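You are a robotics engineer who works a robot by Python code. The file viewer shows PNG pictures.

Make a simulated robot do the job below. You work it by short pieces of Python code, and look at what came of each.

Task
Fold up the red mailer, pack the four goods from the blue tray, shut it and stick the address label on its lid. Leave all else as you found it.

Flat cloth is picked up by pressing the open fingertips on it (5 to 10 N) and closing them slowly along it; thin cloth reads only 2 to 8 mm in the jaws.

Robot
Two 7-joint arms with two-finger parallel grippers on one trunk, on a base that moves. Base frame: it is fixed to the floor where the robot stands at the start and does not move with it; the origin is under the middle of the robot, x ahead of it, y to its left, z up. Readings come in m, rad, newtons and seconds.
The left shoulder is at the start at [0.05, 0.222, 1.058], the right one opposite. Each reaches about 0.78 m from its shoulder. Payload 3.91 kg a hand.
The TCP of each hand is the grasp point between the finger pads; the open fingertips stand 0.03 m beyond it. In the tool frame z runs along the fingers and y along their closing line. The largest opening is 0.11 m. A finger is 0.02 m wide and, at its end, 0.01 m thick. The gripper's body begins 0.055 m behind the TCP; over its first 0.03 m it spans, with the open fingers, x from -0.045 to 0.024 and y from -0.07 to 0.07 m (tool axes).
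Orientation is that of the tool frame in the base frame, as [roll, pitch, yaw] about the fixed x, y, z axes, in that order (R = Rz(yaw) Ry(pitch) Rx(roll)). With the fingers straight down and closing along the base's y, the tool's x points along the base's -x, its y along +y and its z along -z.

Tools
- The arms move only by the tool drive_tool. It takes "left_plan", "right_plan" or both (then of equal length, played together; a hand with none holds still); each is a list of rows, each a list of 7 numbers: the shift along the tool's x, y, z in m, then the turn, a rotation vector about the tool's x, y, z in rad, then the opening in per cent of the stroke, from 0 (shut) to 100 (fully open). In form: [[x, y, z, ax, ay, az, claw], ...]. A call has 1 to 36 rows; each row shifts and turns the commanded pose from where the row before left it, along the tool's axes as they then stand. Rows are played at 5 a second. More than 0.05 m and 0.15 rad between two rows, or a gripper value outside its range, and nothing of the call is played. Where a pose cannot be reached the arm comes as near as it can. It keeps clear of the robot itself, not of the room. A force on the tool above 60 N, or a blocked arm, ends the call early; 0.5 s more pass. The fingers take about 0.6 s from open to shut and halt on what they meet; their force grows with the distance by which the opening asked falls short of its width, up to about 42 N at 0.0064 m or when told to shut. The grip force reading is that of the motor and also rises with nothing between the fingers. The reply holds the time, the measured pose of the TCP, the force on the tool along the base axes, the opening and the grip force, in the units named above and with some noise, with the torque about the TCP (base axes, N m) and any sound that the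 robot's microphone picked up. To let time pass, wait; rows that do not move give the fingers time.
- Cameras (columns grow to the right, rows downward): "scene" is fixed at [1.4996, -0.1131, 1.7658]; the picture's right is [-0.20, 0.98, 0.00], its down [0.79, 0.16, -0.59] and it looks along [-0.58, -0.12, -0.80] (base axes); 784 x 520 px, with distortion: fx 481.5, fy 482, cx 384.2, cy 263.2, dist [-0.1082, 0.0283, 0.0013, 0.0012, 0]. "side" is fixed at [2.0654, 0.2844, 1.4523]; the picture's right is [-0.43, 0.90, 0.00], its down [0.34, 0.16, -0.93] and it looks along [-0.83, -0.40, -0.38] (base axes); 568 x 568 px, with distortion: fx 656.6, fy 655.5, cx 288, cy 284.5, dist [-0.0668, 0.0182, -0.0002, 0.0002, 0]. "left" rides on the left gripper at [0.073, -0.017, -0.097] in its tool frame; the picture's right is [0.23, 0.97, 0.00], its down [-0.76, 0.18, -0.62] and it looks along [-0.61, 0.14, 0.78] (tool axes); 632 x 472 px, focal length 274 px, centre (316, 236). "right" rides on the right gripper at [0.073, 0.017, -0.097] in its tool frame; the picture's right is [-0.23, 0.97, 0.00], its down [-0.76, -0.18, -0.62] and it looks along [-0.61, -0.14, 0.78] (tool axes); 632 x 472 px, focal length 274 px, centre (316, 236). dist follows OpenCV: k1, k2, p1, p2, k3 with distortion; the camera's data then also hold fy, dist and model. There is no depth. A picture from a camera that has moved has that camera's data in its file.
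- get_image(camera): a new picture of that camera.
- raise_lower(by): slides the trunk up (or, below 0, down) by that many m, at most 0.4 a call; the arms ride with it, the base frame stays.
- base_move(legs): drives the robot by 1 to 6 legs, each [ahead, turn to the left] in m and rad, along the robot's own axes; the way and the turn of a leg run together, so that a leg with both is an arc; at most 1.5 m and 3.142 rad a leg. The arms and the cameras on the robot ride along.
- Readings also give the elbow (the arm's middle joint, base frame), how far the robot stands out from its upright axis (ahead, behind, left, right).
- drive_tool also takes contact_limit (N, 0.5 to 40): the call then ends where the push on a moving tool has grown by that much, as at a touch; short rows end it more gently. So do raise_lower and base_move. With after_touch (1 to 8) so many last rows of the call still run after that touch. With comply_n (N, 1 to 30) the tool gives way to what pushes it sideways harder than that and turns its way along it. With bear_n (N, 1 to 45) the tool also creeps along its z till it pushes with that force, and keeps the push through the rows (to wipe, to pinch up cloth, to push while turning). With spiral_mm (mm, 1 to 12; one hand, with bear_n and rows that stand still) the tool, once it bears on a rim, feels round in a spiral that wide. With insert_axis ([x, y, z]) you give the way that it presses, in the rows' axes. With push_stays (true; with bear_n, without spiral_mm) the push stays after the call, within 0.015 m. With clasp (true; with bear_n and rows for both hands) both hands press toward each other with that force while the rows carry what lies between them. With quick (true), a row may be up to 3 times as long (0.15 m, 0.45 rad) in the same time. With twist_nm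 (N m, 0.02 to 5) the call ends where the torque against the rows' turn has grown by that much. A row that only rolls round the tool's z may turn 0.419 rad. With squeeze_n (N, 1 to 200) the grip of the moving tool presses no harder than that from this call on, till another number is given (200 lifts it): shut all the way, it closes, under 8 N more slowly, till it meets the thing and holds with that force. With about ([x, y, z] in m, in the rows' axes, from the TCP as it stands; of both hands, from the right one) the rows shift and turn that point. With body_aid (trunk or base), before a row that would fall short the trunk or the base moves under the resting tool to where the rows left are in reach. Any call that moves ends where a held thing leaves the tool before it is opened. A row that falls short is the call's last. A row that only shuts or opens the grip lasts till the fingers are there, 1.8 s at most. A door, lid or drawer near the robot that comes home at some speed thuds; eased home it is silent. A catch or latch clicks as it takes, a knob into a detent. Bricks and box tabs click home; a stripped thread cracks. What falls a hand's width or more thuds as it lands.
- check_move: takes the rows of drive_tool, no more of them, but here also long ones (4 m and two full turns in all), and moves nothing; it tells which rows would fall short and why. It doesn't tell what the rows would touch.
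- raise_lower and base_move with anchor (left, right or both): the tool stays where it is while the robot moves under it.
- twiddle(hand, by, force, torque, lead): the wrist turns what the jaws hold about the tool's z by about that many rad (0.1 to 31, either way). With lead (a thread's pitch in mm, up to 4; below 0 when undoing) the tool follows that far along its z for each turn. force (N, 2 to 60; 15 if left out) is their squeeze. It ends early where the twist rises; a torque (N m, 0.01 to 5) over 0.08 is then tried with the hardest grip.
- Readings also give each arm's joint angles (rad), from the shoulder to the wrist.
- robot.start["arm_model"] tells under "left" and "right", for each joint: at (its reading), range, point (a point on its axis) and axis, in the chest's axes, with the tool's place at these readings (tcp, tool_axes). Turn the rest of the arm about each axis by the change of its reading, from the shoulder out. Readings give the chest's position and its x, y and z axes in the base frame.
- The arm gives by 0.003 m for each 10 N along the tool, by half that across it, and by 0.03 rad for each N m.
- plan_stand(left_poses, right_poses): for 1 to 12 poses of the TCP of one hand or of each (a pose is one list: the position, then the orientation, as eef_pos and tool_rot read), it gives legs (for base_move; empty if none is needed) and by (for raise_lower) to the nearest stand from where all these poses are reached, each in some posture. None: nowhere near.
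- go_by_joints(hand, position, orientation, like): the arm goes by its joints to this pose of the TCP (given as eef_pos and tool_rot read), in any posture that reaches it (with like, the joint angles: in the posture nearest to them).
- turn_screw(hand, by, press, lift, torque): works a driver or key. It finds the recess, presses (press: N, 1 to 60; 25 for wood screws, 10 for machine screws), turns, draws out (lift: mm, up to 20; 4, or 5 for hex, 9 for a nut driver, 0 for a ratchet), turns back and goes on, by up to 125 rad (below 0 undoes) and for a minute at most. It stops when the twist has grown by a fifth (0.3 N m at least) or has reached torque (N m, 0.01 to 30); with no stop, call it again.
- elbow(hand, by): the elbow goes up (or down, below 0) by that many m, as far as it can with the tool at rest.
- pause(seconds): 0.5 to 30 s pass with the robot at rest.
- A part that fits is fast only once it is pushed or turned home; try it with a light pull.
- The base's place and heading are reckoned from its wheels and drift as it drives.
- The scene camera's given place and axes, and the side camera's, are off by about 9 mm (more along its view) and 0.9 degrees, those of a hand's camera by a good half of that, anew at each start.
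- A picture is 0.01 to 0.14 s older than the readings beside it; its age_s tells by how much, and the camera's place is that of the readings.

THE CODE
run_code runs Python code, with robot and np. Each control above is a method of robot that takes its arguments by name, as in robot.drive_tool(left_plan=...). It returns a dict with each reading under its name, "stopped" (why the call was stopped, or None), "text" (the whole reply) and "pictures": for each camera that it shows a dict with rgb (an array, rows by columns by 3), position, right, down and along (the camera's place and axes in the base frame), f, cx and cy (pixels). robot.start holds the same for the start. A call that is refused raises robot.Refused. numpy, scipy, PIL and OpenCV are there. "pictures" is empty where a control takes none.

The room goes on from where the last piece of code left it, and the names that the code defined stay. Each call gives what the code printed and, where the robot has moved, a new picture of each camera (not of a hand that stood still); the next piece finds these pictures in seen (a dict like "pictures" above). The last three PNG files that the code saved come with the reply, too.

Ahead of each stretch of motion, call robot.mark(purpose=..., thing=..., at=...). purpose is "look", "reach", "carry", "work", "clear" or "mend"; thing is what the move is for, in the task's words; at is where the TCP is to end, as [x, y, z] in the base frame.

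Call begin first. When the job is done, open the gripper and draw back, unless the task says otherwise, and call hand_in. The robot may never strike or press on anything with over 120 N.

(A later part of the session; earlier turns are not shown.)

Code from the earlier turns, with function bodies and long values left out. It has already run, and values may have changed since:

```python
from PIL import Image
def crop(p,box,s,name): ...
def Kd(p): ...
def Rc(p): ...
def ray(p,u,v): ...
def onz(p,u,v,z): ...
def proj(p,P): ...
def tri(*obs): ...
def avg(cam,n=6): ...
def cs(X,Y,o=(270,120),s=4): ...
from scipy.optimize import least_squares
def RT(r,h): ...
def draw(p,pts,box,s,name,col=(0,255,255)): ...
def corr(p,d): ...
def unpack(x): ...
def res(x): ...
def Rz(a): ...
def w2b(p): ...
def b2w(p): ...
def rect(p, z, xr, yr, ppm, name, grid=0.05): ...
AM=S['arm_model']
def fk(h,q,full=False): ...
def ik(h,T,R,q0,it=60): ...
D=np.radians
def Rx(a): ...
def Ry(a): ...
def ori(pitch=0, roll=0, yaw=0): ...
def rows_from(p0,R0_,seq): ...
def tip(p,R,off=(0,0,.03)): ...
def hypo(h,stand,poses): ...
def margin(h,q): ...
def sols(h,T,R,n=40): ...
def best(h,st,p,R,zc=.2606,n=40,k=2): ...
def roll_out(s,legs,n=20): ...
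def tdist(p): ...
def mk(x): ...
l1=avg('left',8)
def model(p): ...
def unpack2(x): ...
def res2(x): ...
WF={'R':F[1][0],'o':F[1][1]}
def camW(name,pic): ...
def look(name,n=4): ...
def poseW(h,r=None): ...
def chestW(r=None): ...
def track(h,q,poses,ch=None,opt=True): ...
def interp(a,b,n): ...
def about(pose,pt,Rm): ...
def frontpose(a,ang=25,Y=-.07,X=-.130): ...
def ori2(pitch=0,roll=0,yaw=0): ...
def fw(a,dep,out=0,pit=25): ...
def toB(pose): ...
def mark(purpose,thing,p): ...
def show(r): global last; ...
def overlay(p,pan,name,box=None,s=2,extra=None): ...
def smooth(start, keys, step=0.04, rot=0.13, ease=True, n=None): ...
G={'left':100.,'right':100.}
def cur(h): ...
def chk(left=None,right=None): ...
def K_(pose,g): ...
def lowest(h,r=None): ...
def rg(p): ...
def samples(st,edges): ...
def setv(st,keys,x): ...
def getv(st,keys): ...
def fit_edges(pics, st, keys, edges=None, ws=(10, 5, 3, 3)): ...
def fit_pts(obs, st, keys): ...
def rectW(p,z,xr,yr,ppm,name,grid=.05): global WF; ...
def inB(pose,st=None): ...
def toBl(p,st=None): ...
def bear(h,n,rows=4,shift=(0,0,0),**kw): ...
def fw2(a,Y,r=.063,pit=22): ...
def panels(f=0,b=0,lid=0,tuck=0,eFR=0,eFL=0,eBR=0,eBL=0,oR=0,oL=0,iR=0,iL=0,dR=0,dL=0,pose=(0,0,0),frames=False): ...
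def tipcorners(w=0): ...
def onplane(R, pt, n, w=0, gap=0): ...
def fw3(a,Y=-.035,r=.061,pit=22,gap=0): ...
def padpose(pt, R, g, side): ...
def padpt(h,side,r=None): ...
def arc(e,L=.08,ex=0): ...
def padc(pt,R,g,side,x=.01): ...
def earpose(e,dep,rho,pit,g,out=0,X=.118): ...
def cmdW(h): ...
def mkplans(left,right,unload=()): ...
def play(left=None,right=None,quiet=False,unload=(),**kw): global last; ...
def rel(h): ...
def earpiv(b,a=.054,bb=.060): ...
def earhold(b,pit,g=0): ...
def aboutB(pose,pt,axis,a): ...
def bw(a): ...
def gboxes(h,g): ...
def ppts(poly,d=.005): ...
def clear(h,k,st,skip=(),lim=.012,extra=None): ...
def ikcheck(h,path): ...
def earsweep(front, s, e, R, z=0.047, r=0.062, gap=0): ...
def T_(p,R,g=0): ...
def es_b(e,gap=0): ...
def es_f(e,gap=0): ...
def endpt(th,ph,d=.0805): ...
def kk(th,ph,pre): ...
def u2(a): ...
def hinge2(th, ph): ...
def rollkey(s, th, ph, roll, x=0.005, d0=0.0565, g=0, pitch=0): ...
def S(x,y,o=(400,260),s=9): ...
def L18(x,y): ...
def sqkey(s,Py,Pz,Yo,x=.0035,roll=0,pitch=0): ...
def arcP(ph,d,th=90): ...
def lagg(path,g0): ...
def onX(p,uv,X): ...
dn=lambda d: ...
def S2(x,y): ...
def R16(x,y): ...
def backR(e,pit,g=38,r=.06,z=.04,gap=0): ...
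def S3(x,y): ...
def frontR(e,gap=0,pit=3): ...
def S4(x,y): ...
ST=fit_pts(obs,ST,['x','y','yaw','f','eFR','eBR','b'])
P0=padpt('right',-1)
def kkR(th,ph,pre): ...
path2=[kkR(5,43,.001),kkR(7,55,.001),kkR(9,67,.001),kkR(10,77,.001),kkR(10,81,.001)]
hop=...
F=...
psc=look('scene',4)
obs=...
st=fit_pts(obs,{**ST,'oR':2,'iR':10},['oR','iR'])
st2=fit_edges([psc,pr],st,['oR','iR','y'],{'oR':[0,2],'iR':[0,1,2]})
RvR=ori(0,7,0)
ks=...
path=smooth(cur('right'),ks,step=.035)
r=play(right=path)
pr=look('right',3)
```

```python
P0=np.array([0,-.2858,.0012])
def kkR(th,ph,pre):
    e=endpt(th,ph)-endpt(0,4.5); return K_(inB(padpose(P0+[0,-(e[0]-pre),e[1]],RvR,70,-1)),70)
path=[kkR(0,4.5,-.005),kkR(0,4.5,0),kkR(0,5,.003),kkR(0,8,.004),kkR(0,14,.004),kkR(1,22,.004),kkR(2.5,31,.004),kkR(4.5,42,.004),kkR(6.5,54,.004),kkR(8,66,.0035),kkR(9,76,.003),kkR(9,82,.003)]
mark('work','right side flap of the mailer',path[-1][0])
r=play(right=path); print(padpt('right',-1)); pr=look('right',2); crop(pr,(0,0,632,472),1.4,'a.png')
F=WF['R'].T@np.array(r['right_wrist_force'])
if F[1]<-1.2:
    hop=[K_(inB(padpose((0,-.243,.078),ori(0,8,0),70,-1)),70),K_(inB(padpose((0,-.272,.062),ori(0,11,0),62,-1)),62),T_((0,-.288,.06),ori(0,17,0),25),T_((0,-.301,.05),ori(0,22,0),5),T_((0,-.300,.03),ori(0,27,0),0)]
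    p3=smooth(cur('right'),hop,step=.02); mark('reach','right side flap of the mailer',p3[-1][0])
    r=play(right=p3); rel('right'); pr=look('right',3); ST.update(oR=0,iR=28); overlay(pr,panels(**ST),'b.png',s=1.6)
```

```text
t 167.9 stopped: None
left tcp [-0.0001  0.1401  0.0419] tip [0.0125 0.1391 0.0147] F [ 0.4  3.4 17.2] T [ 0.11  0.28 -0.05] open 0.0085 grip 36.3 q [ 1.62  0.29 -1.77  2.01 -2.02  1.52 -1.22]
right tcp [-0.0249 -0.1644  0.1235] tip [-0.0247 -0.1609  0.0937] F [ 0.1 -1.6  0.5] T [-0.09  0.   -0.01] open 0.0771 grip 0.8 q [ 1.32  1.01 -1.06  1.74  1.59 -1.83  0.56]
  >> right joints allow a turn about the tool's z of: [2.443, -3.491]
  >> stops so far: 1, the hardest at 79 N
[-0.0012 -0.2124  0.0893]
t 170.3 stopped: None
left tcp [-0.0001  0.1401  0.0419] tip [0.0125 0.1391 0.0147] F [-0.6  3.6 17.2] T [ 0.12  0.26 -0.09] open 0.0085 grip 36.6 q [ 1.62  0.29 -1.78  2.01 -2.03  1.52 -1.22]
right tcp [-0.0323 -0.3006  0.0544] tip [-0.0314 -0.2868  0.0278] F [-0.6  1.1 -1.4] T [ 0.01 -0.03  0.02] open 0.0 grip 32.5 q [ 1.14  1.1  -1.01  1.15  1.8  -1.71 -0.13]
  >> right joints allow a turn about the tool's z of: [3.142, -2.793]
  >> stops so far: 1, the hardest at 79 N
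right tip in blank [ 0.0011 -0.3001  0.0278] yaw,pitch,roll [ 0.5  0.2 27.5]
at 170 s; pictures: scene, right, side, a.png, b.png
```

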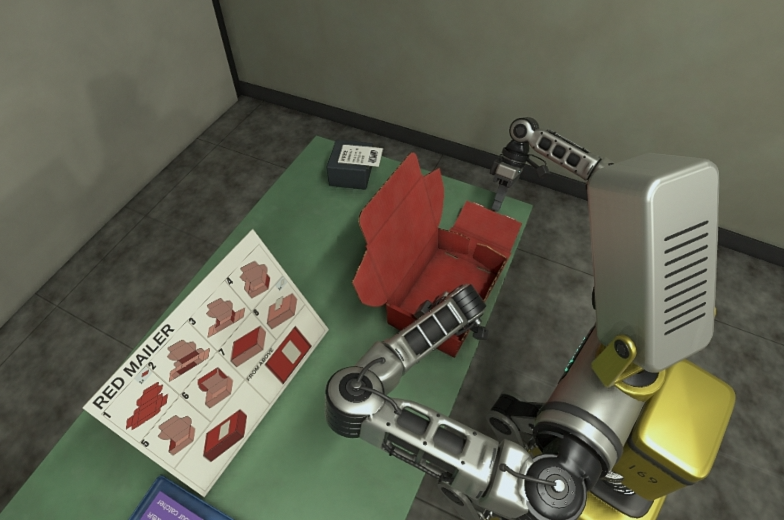

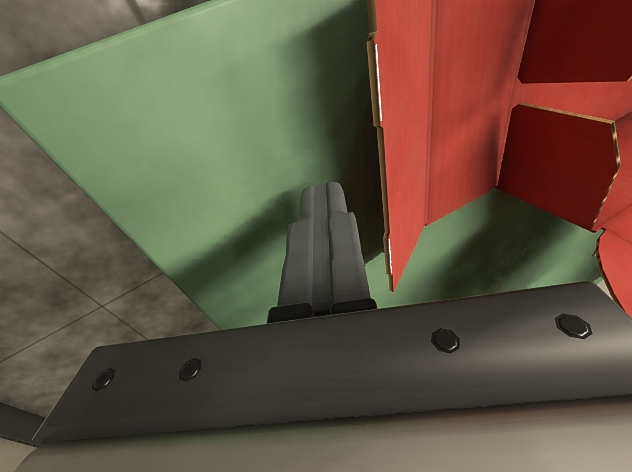

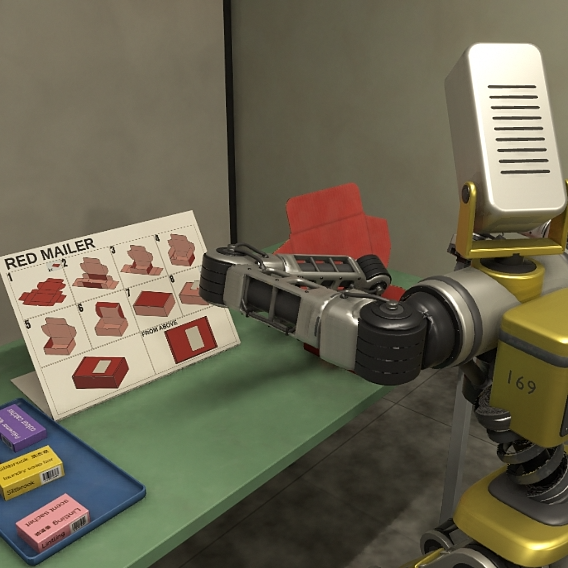

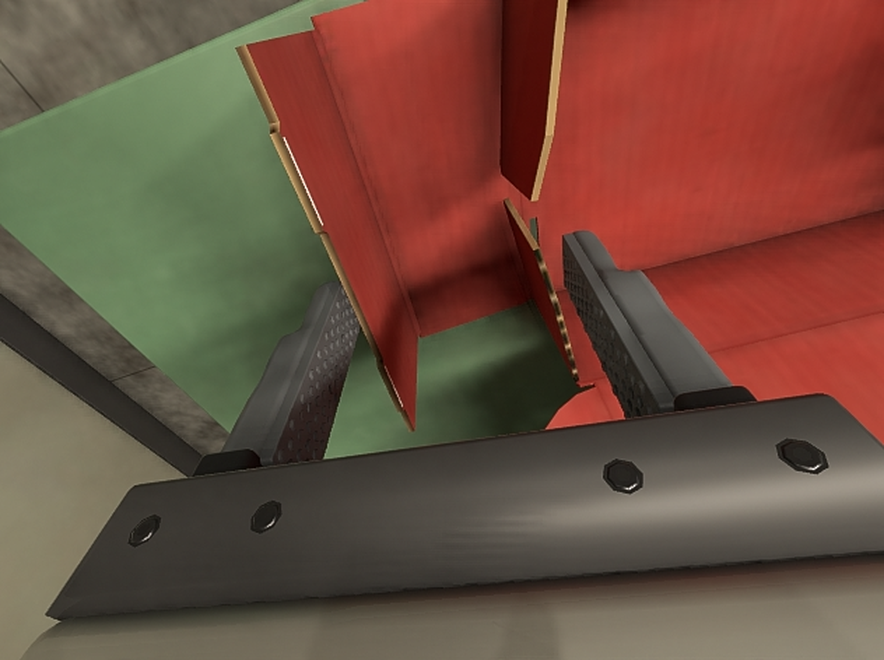

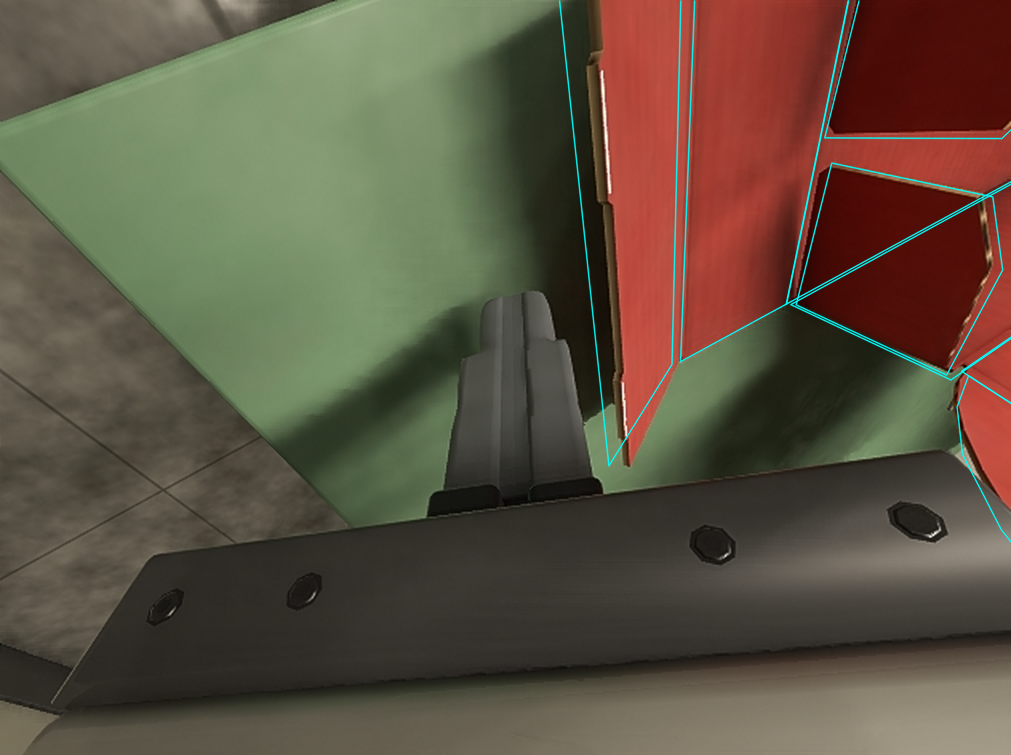

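```python
ST['pose']=(ST['pose'][0],.0148,ST['pose'][2]); ST.update(oR=0,iR=37)
ks=[T_((0,-.287,.018),ori(0,34,0),0),rollkey(-1,0,37,-38,0),rollkey(-1,8,56,-37,0),rollkey(-1,25,85,-30,0),rollkey(-1,50,115,-22,0),rollkey(-1,73,142,-12,0),rollkey(-1,87,163,-4,0)]
for k in ks: print(np.round(toBl(k[0]+k[1][:,2]*.03),4))
path=smooth(cur('right'),ks,step=.018); print(len(path)); ikcheck('right',path)
mark('work','right side wall of the mailer',path[-1][0])
r=play(right=path); rel('right')
pr=look('right',3); psc=look('scene',4); ST.update(oR=88,iR=76,eFR=89,eBR=89)
overlay(pr,panels(**ST),'a.png',s=1.6); overlay(psc,panels(**ST),'b.png',box=(400,190,550,330),s=7)
```

```text
[-0.    -0.287  0.018]
[ 0.     -0.2712  0.0193]
[ 0.     -0.2488  0.0515]
[ 0.     -0.2157  0.0862]
[ 0.     -0.1657  0.1111]
[-0.     -0.1168  0.1126]
[ 0.     -0.0875  0.1   ]
17
right ik err 0.0001 min margins [1.24 1.27 0.98 0.67 0.83 0.32 2.17] at [16 16 16 16  4  0 16]
t 174.2 stopped: None
left tcp [-0.      0.1399  0.0418] tip [0.0126 0.1389 0.0146] F [ 0.3  3.  15.9] T [0.13 0.29 0.01] open 0.0085 grip 36.1 q [ 1.62  0.29 -1.77  2.01 -2.02  1.52 -1.23]
right tcp [-0.017  -0.0751  0.1323] tip [-0.0169 -0.0731  0.1024] F [-1.1 -0.4  2.3] T [ 0.03  0.04 -0.01] open 0.0 grip 32.4 q [ 1.44  0.82 -1.18  1.84  1.61 -1.83  0.86]
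  >> right joints allow a turn about the tool's z of: [2.094, -3.84]
  >> stops so far: 1, the hardest at 79 N
right tip in blank [ 0.0007 -0.088   0.1024] yaw,pitch,roll [-0.4 -0.1  4. ]
at 174 s; pictures: scene, right, side, a.png, b.png
```

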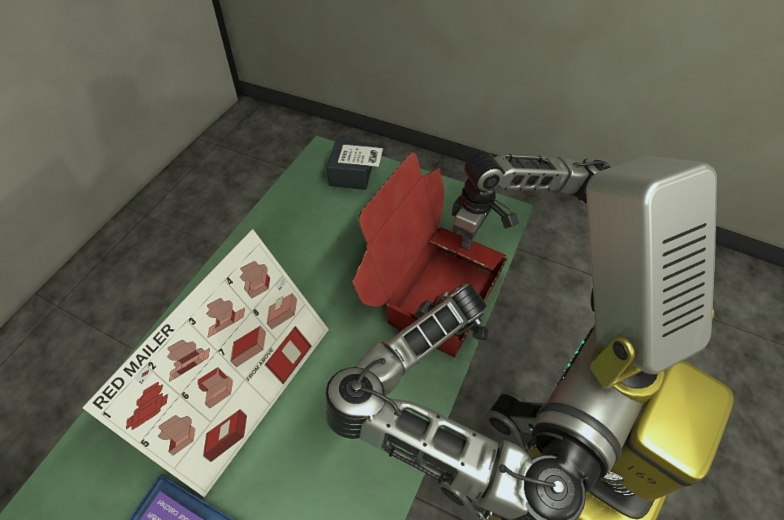

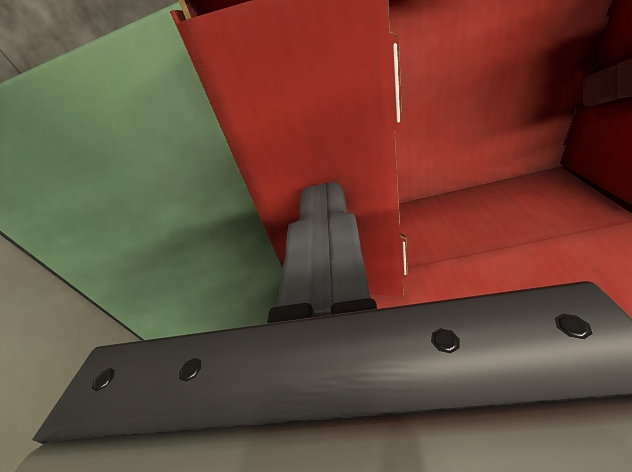

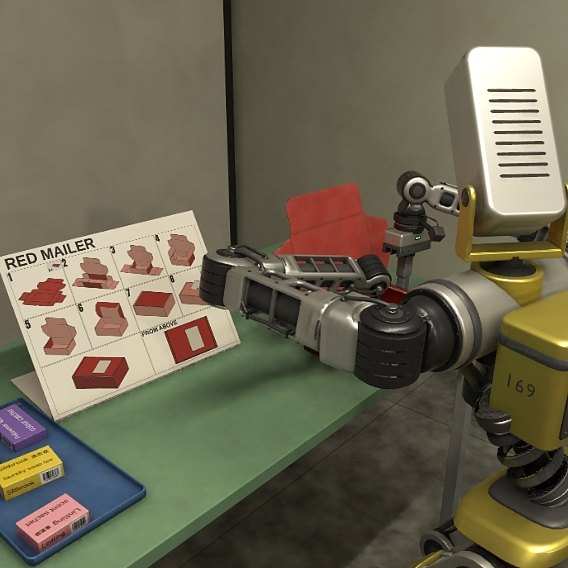

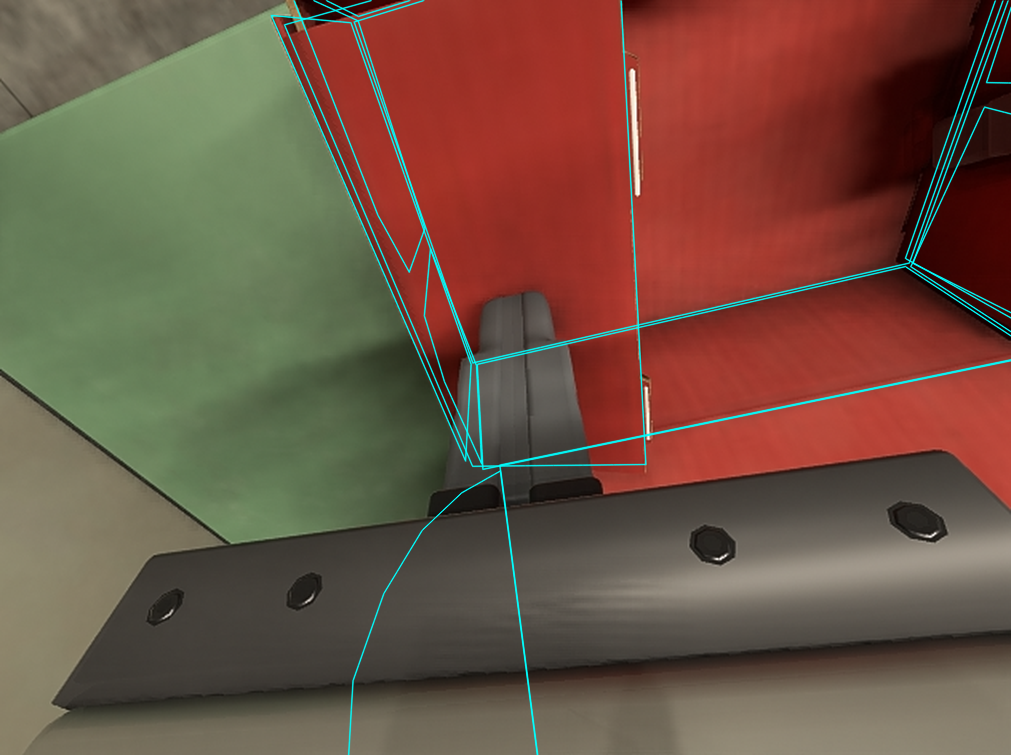

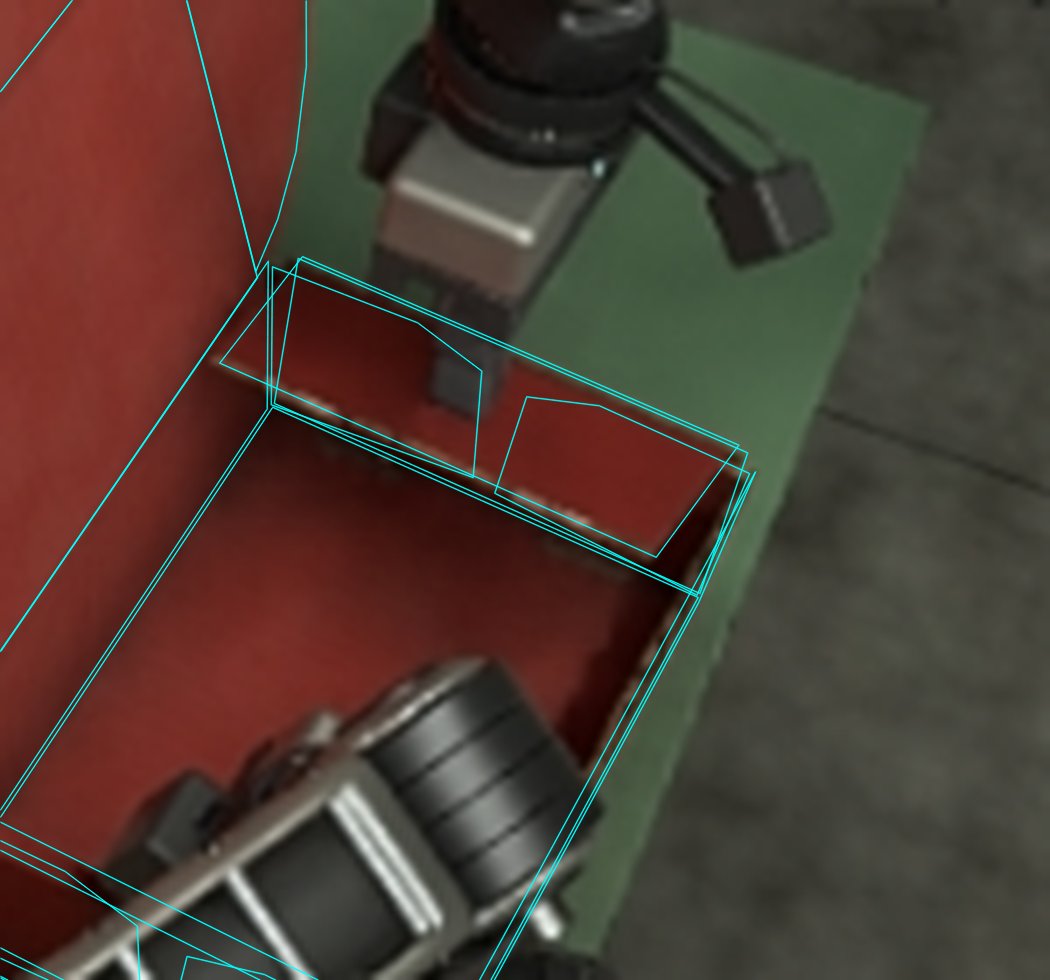

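```python
pts=[(.0875,.1015,.095,-3.5),(.086,.0995,.111,-2.5),(.085,.097,.128,-1.5),(.084,.093,.139,-.5)]
path=[sqkey(-1,a,b,c,x=0,roll=r_) for a,b,c,r_ in pts]
for ph,Yo in((180,.140),(191,.138),(203,.135),(215,.133)):
    P=arcP(ph,.040); path.append(sqkey(-1,P[0],P[1],Yo,x=0))
for ph,d,pit,x,dz,Yo in((227,.043,3,.001,0,.132),(238,.047,8,.004,0,.1315),(247,.052,13,.008,.0005,.131),(255,.057,18,.012,.0015,.131),(261,.060,22,.015,.0025,.1305),(266,.062,25,.017,.003,.1305)):
    P=arcP(ph,d); path.append(sqkey(-1,P[0],P[1]+dz+.01*np.sin(D(pit)),Yo,x=x,pitch=pit)); print(np.round(toBl(path[-1][0]+path[-1][1][:,2]*.03),4),path[-1][2])
path=lagg(path,0)
ikcheck('right',path)
mark('work','right side wall of the mailer',path[-1][0])
r=play(right=path,squeeze_n=20); rel('right'); print(padpt('right',1),padpt('right',-1))
ims=[robot.get_image(camera='right') for i in range(1)]; print([x['text'] for x in ims]); pr=camW('right',ims[-1]['pictures']['right'])
im=(255*(pr['rgb']/255.)**.55).astype(np.uint8)
Image.fromarray(im).crop((0,0,400,300)).resize((1200,900),Image.LANCZOS).rotate(180).save('a.png')
```

```text
[ 0.001  -0.1121  0.0521] 36.102658147600614
[ 0.004  -0.1139  0.0439] 31.915116818511464
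[ 0.008  -0.1159  0.0366] 27.46374749814991
[ 0.012  -0.1186  0.0307] 22.51261195273139
[ 0.015  -0.121   0.0277] 17.230935526788446
[ 0.017  -0.1235  0.0258] 12.653242535941969
right ik err 0.0002 min margins [1.22 1.26 0.88 0.34 1.16 0.25 2.03] at [ 5  0  7 13  3  0 13]
t 177.8 stopped: None
left tcp [-0.      0.1392  0.0418] tip [0.0126 0.1382 0.0147] F [ 0.4 -0.7 16.7] T [0.23 0.32 0.06] open 0.0085 grip 36.6 q [ 1.62  0.29 -1.77  2.01 -2.02  1.52 -1.22]
right tcp [-0.0151 -0.1043  0.0523] tip [-0.0024 -0.1046  0.0251] F [-2.1  4.7  6.4] T [0.7  0.27 0.14] open 0.0231 grip 16.1 q [ 1.18  1.09 -1.25  2.16  1.08 -1.35  0.91]
  >> right joints allow a turn about the tool's z of: [2.618, -4.014]
  >> stops so far: 1, the hardest at 79 N
right tip in blank [ 0.0173 -0.1185  0.0251] yaw,pitch,roll [-0.  24.9  1.1]
[ 0.0172 -0.1069  0.0253] [ 0.0174 -0.13    0.0249]
['taken']
at 178 s; pictures: scene, right, side, a.png
```

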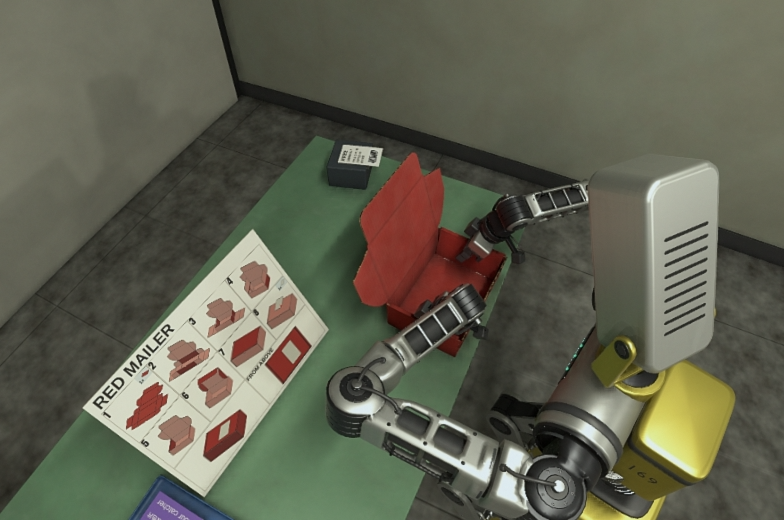

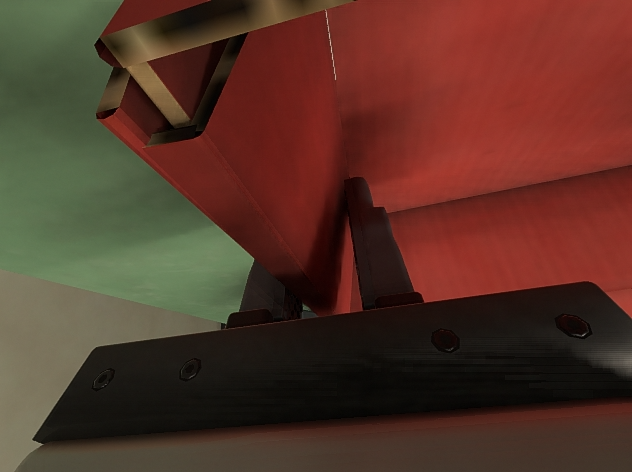

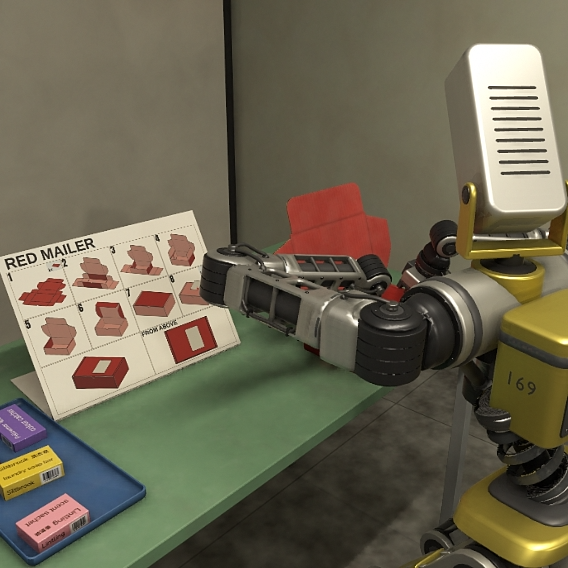

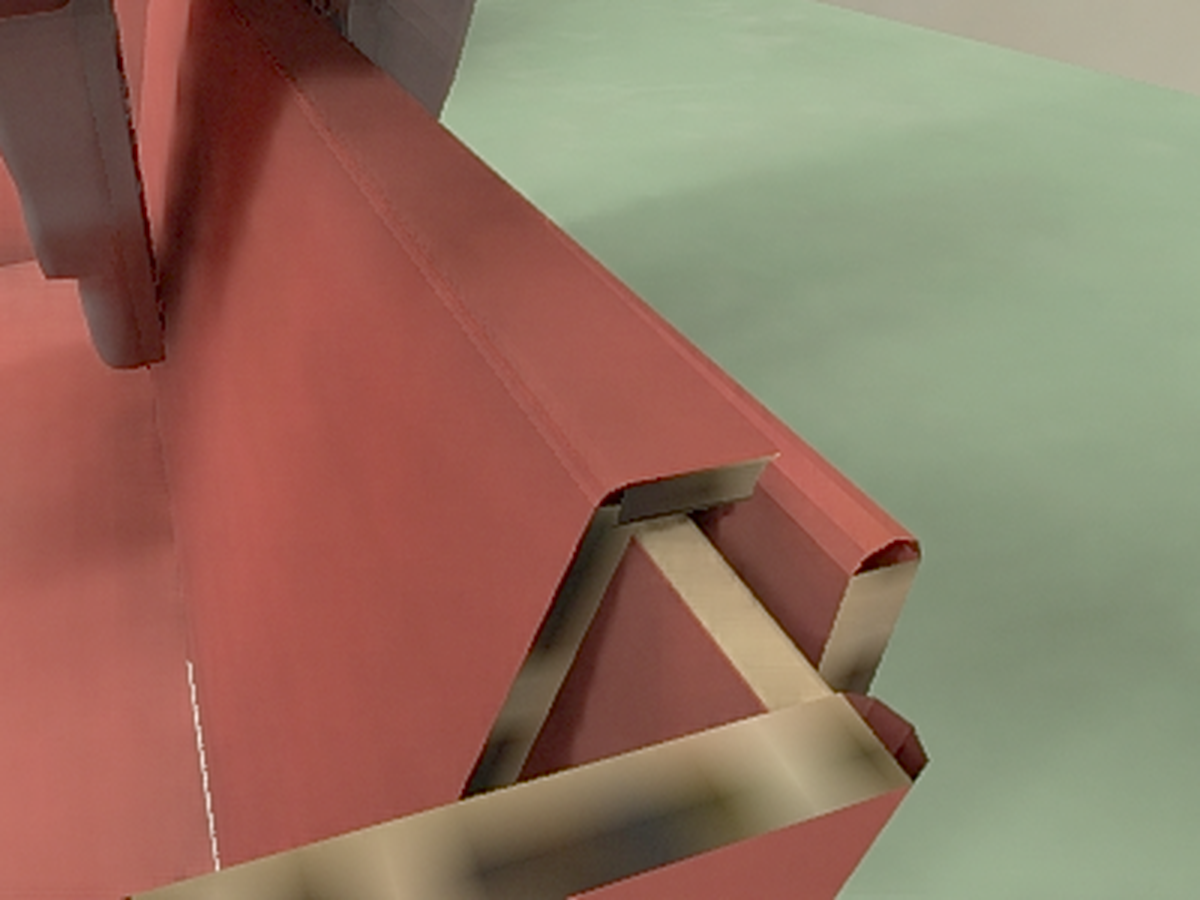

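```python
p,R,g=cur('right'); yb=Rz(D(ST['pose'][2]))@np.array([0,1,0.])
s=(R.T@(-yb*.0005+[0,0,.0016])).tolist()
r=robot.drive_tool(right_plan=[s+[0,0,0,0]]*3+[[0,0,0,0,0,0,0]]*2); G['right']=0; show(r); rel('right'); print(padpt('right',1),padpt('right',-1))
ims=[robot.get_image(camera='right') for i in range(1)]; print([x['text'] for x in ims]); pr=camW('right',ims[-1]['pictures']['right'])
im=(255*(pr['rgb']/255.)**.55).astype(np.uint8)
Image.fromarray(im).crop((0,0,400,300)).resize((1200,900),Image.LANCZOS).rotate(180).save('a.png')
```

```text
t 179.8 stopped: None
left tcp [-0.0008  0.1378  0.0415] tip [0.0118 0.1368 0.0143] F [-0.2 -0.3 16.4] T [0.   0.14 0.18] open 0.0085 grip 36.3 q [ 1.62  0.29 -1.77  2.01 -2.03  1.52 -1.22]
right tcp [-0.0163 -0.1106  0.0567] tip [-0.0037 -0.1114  0.0296] F [-2.  -2.4 -0.3] T [-0.05  0.02  0.02] open 0.0092 grip 17.0 q [ 1.19  1.1  -1.25  2.16  1.08 -1.37  0.9 ]
  >> right joints allow a turn about the tool's z of: [2.618, -4.014]
  >> stops so far: 1, the hardest at 79 N
right tip in blank [ 0.0165 -0.1254  0.0296] yaw,pitch,roll [ 0.2 25.  -0. ]
[ 0.0165 -0.1208  0.0295] [ 0.0166 -0.13    0.0296]
['taken']
at 180 s; pictures: scene, right, side, a.png
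```

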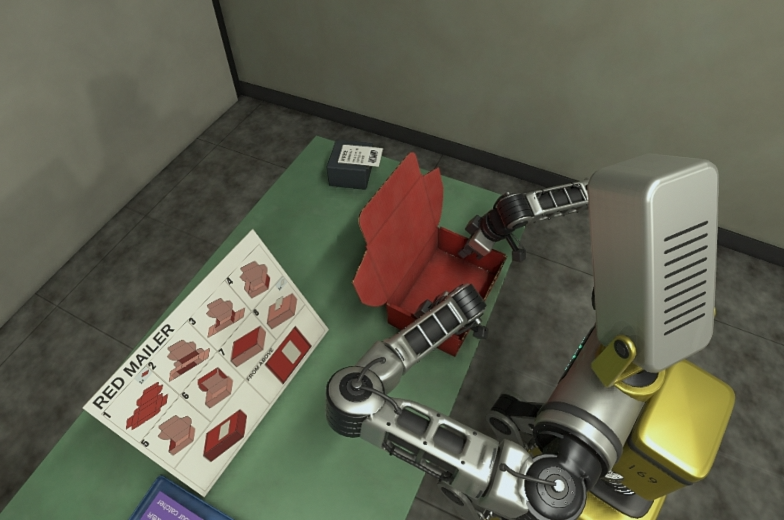

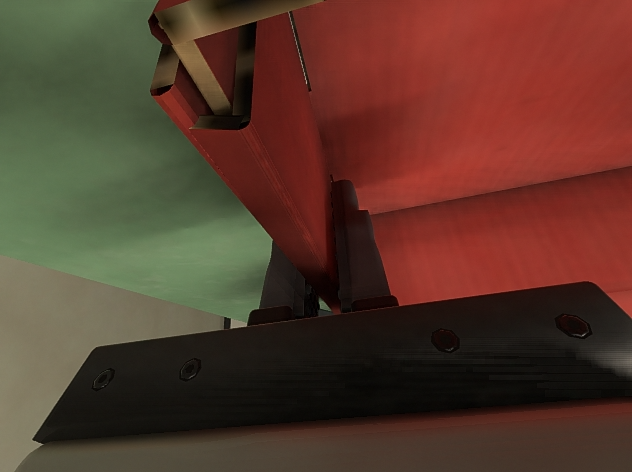

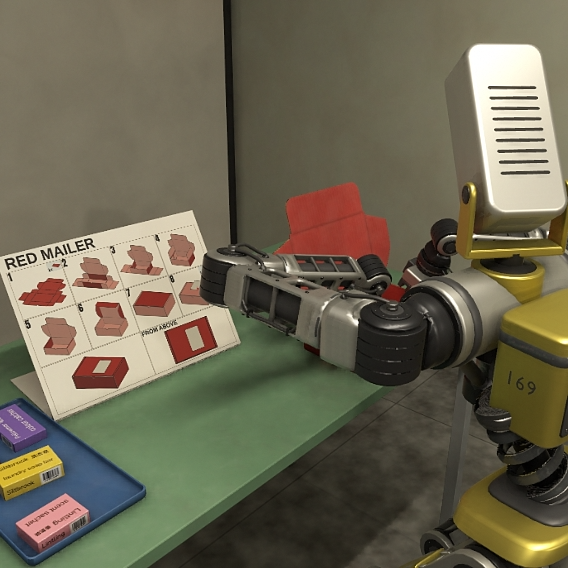

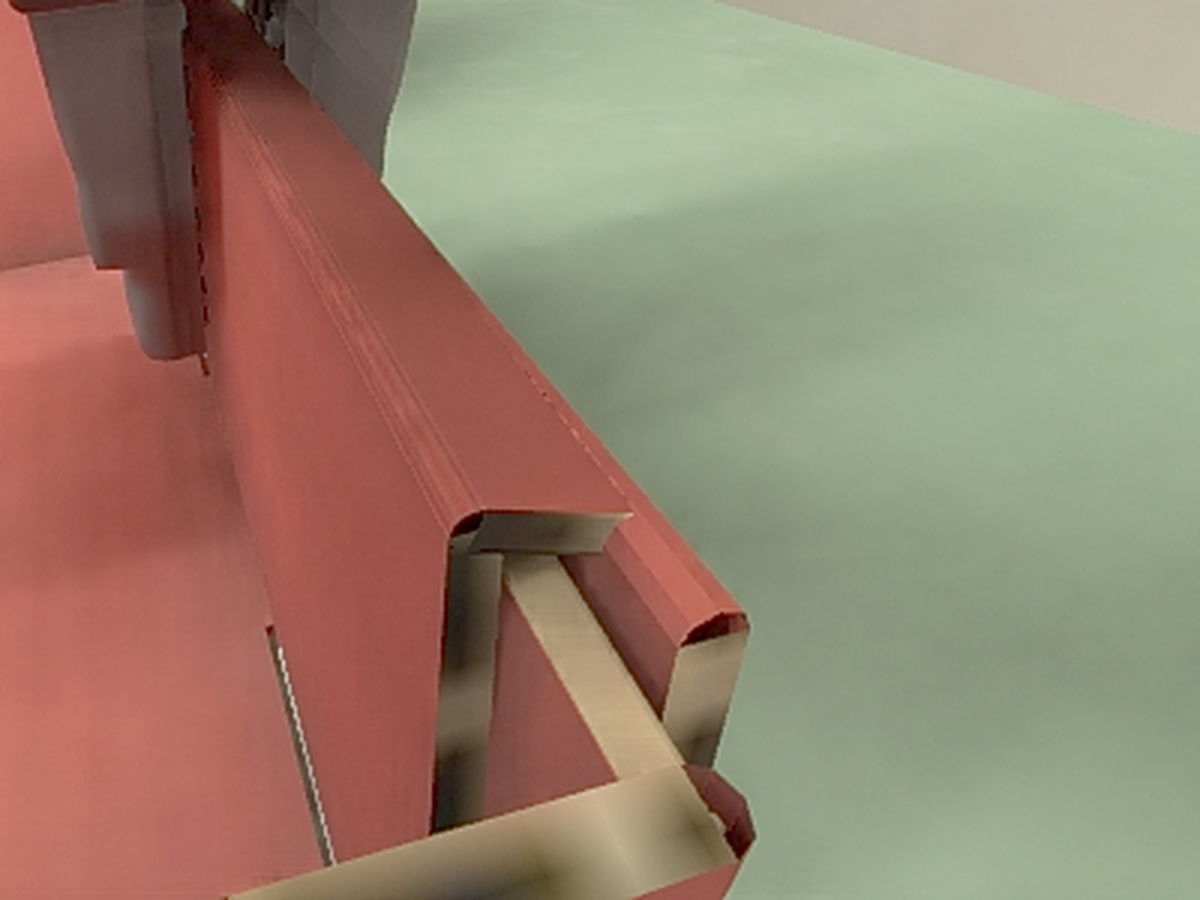

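```python
p,R,g=cur('right'); dn=lambda d:(R.T@np.array([0,0,-d])).tolist()
mark('work','right side wall of the mailer',p-[0,0,.016])
rows=[dn(.003)+[0,0,0,0]]+[dn(.005)+[0,0,0,0]]*3+[dn(.004)+[0,0,0,0]]*3+[[0,0,0,0,0,0,0]]*3
r=robot.drive_tool(right_plan=rows,squeeze_n=9); show(r); rel('right')
ims=[robot.get_image(camera='right') for i in range(1)]; print([x['text'] for x in ims]); pr=camW('right',ims[-1]['pictures']['right'])
im=(255*(pr['rgb']/255.)**.55).astype(np.uint8)
Image.fromarray(im).crop((0,0,400,300)).resize((1200,900),Image.LANCZOS).rotate(180).save('a.png')
```

```text
t 182.0 stopped: None
left tcp [-0.0008  0.1383  0.0415] tip [0.0119 0.1373 0.0144] F [ 3.  -2.7 14.7] T [0.22 0.32 0.2 ] open 0.0085 grip 36.4 q [ 1.62  0.29 -1.77  2.   -2.02  1.52 -1.22]
right tcp [-0.0136 -0.1107  0.0399] tip [-0.0009 -0.1117  0.0128] F [-1.5 -7.  27.8] T [0.03 0.61 0.11] open 0.0094 grip 8.9 q [ 1.15  1.09 -1.26  2.14  1.03 -1.34  0.9 ]
  >> right joints allow a turn about the tool's z of: [2.967, -4.014]
  >> heard: click, click
  >> stops so far: 1, the hardest at 79 N
right tip in blank [ 0.0194 -0.1255  0.0128] yaw,pitch,roll [ 0.3 25.2 -0.3]
['taken']
at 182 s; pictures: scene, right, side, a.png
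```

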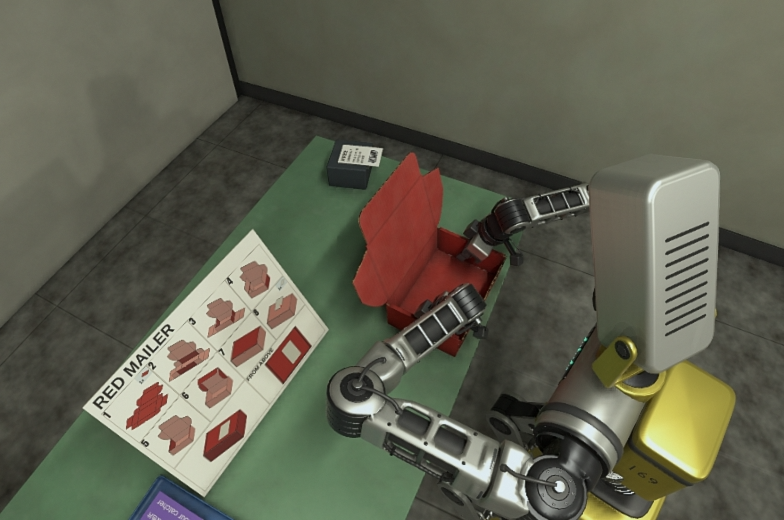

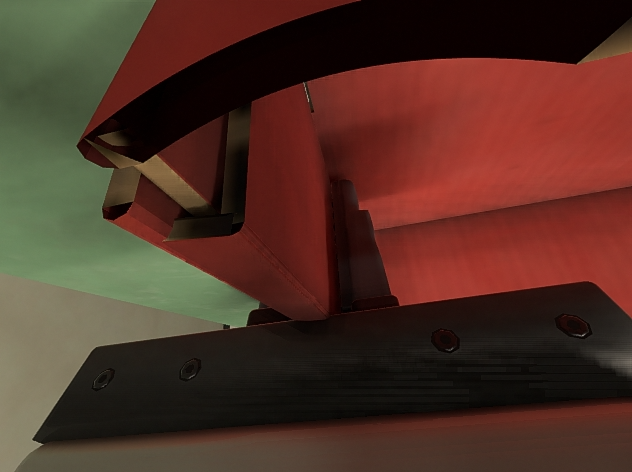

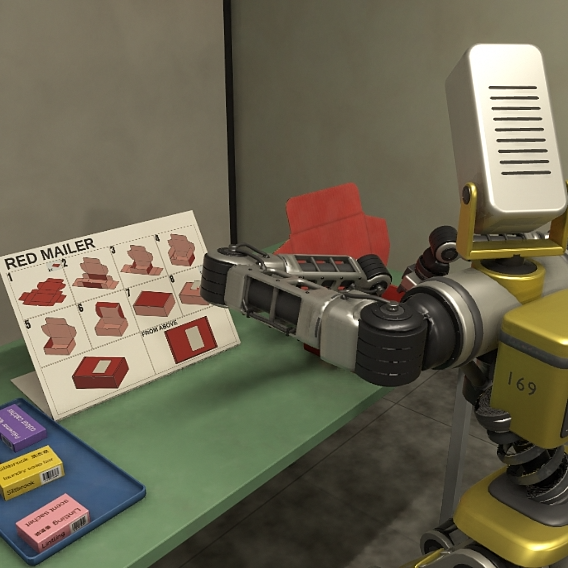

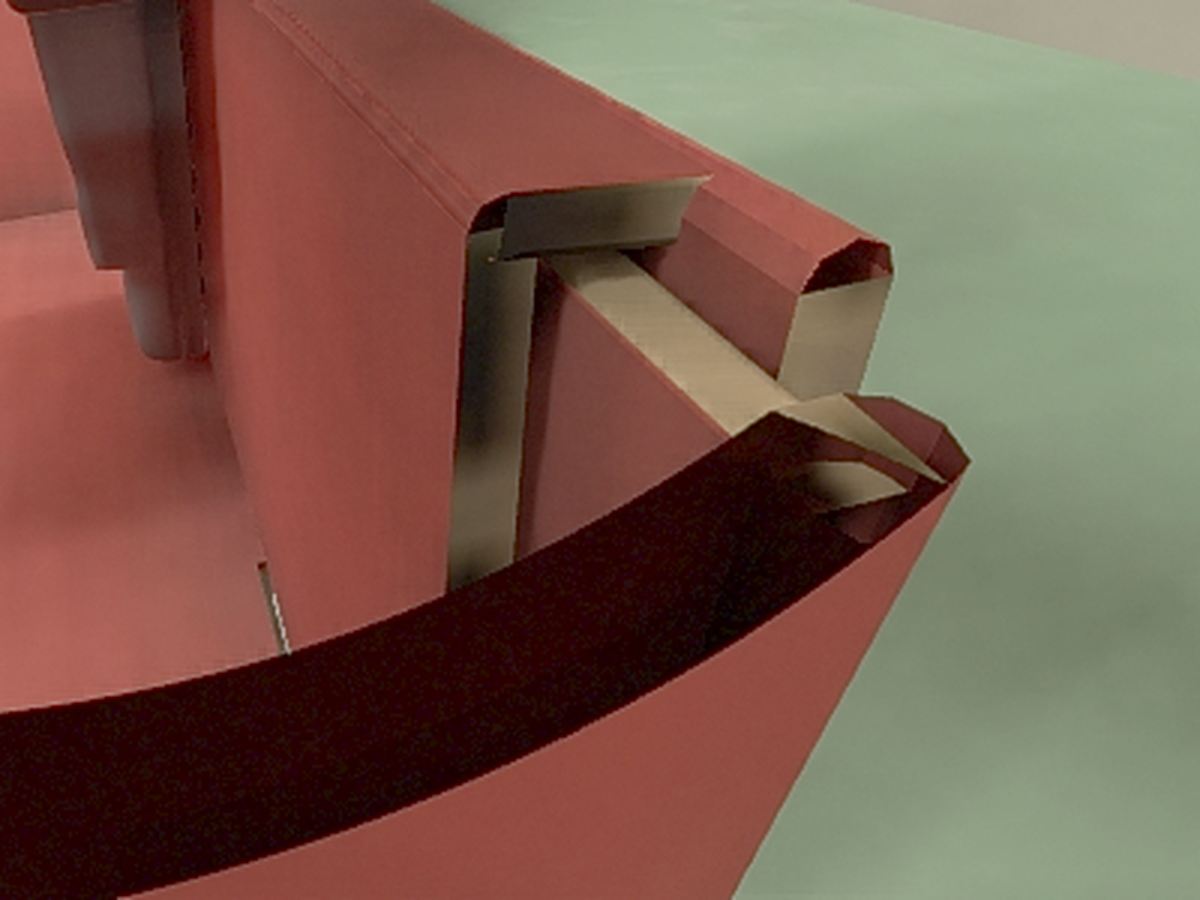

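```python
ST.update(oR=90,iR=180,eFR=90,eBR=90)
psd=look('side',8); crop(psd,(0,380,170,568),6,'a.png')
psc=look('scene',6); crop(psc,(100,450,260,520),6,'b.png')
crop(l1,(316,200,632,472),3,'c.png')
```

```text
at 182 s; pictures: a.png, b.png, c.png
```

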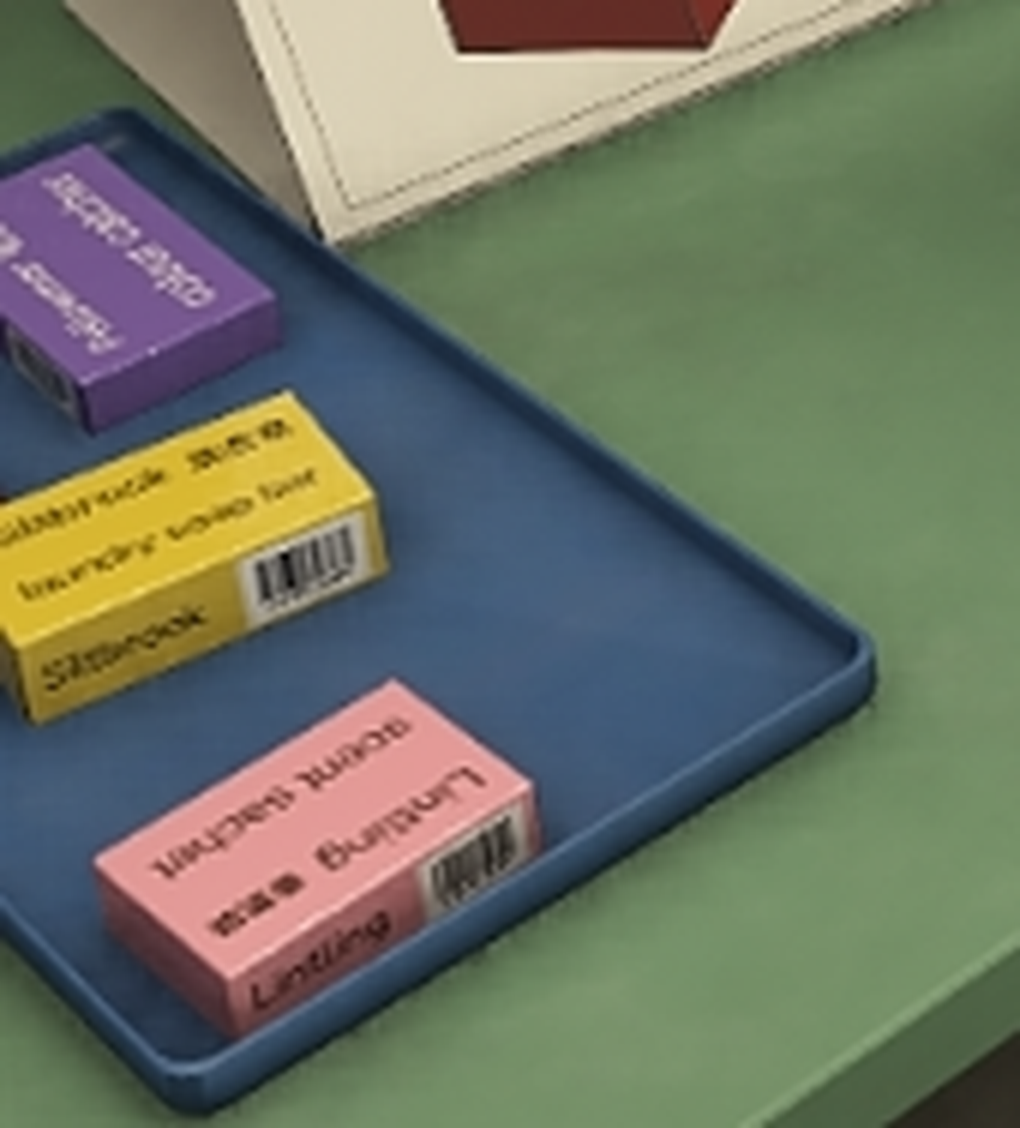

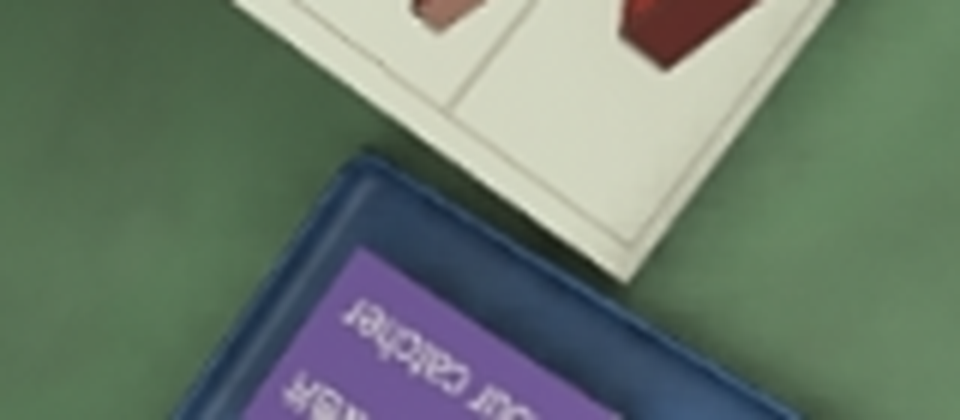

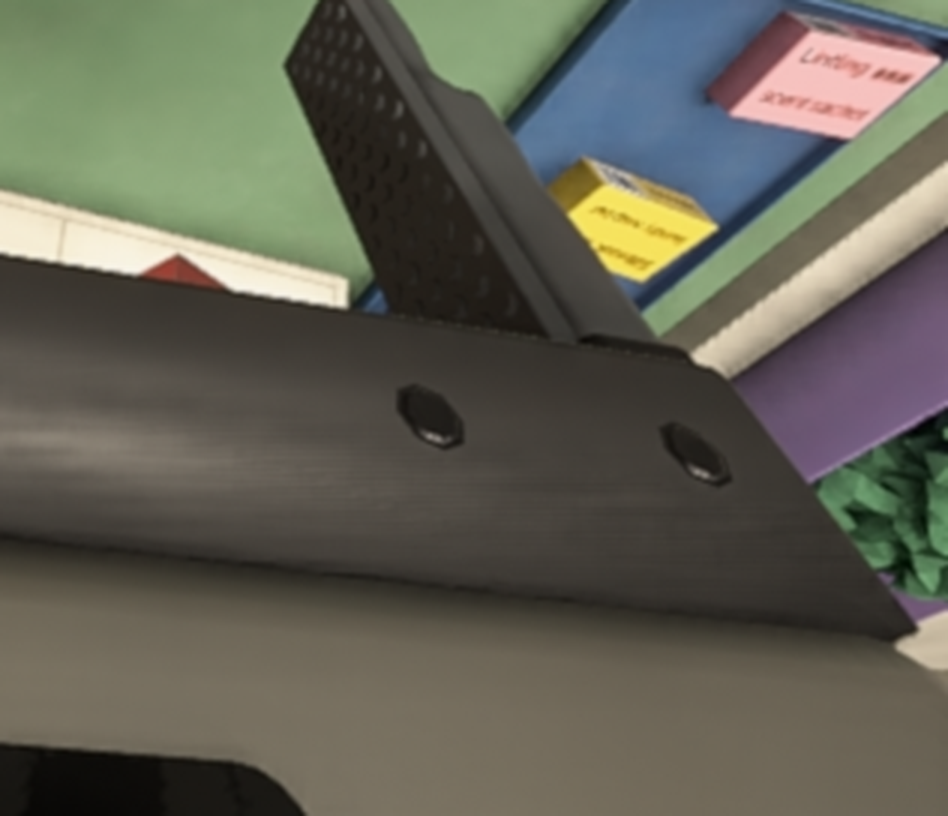

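```python
def boxpts(v,z0=.003):
    x,y,a,L,Wd,H=v; M=Rz(D(a))
    return np.array([M@np.array([sx*L/2,sy*Wd/2,0])+[x,y,z0+h*H] for h in(0,1) for sx,sy in((-1,-1),(1,-1),(1,1),(-1,1))])
def fitbox(obs,v0,z0=.003,prior=None):
    def f(v):
        P=boxpts(v,z0); r=np.concatenate([proj(p,P[i])[0]-uv for p,i,uv in obs])
        return r
    o=least_squares(f,v0,x_scale=[.01,.01,1,.01,.01,.01]); print(np.round(o.x,4),np.round(o.fun,1)); return o.x
def SD(x,y): return np.array(S(x,y,(0,380),6))
# local x is the long axis; corner order (-,-),(+,-),(+,+),(-,+); 4..7 top
pink=fitbox([(psd,4,SD(395,677)),(psd,7,SD(535,783)),(psd,6,SD(228,976)),(psd,5,SD(93,860)),(psd,2,SD(240,1033))],[0,.76,90,.08,.05,.025])
yel=fitbox([(psd,4,SD(293,392)),(psd,7,SD(379,497)),(psd,6,SD(20,645)),(psd,2,SD(38,724)),(psd,3,SD(388,572))],[.125,.73,90,.1,.05,.03])
pur=fitbox([(psd,5,SD(90,143)),(psd,4,SD(276,295)),(psd,7,SD(85,385)),(psd,3,SD(93,434)),(psd,0,SD(279,343)),(psc,5,np.array(S(362,244,(100,450),6)))],[.255,.685,0,.1,.06,.02])
print(onz(psd,*SD(5,500),.003))
print('card corner',onz(psd,*SD(330,246),0),onz(psc,*S(628,283,(100,450),6),0))
print('tray',[onz(psd,*SD(*uv),.015).round(3) for uv in((120,110),(872,640),(185,1075))])
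print(np.round(AM['left']['range'],2)); print(np.round(AM['right']['range'],2))
```

```text
[-0.0008  0.7632 93.1076  0.0801  0.0553  0.0163] [ 0.1  0.1 -0.1 -0.2  0.1  0.2 -0.1 -0.2  0.  -0. ]
[ 0.1175  0.7365 82.2586  0.0901  0.0554  0.0239] [-0.1  0.1 -0.2 -0.   0.   0.  -0.1 -0.1  0.4  0.1]
[ 0.2477  0.6914 -0.8726  0.109   0.0557  0.0158] [ 0.   0.1 -0.3  0.2 -0.3 -0.2  0.  -0.3  0.6  0.1 -0.1  0.1]
[0.1836 0.7501 0.003 ]
card corner [0.2299 0.6287 0.    ] [0.2268 0.631  0.    ]
tray [array([0.318, 0.645, 0.015]), array([-0.039,  0.635,  0.015]), array([-0.045,  0.821,  0.015])]
[[-1.15  2.97]
 [-0.4   2.57]
 [-2.57  2.57]
 [ 0.03  2.51]
 [-2.86  2.86]
 [-2.01  2.01]
 [-3.    3.  ]]
[[-1.15  2.97]
 [-0.4   2.57]
 [-2.57  2.57]
 [ 0.03  2.51]
 [-2.86  2.86]
 [-2.01  2.01]
 [-3.    3.  ]]
at 182 s; pictures: none, as the robot has not moved
```

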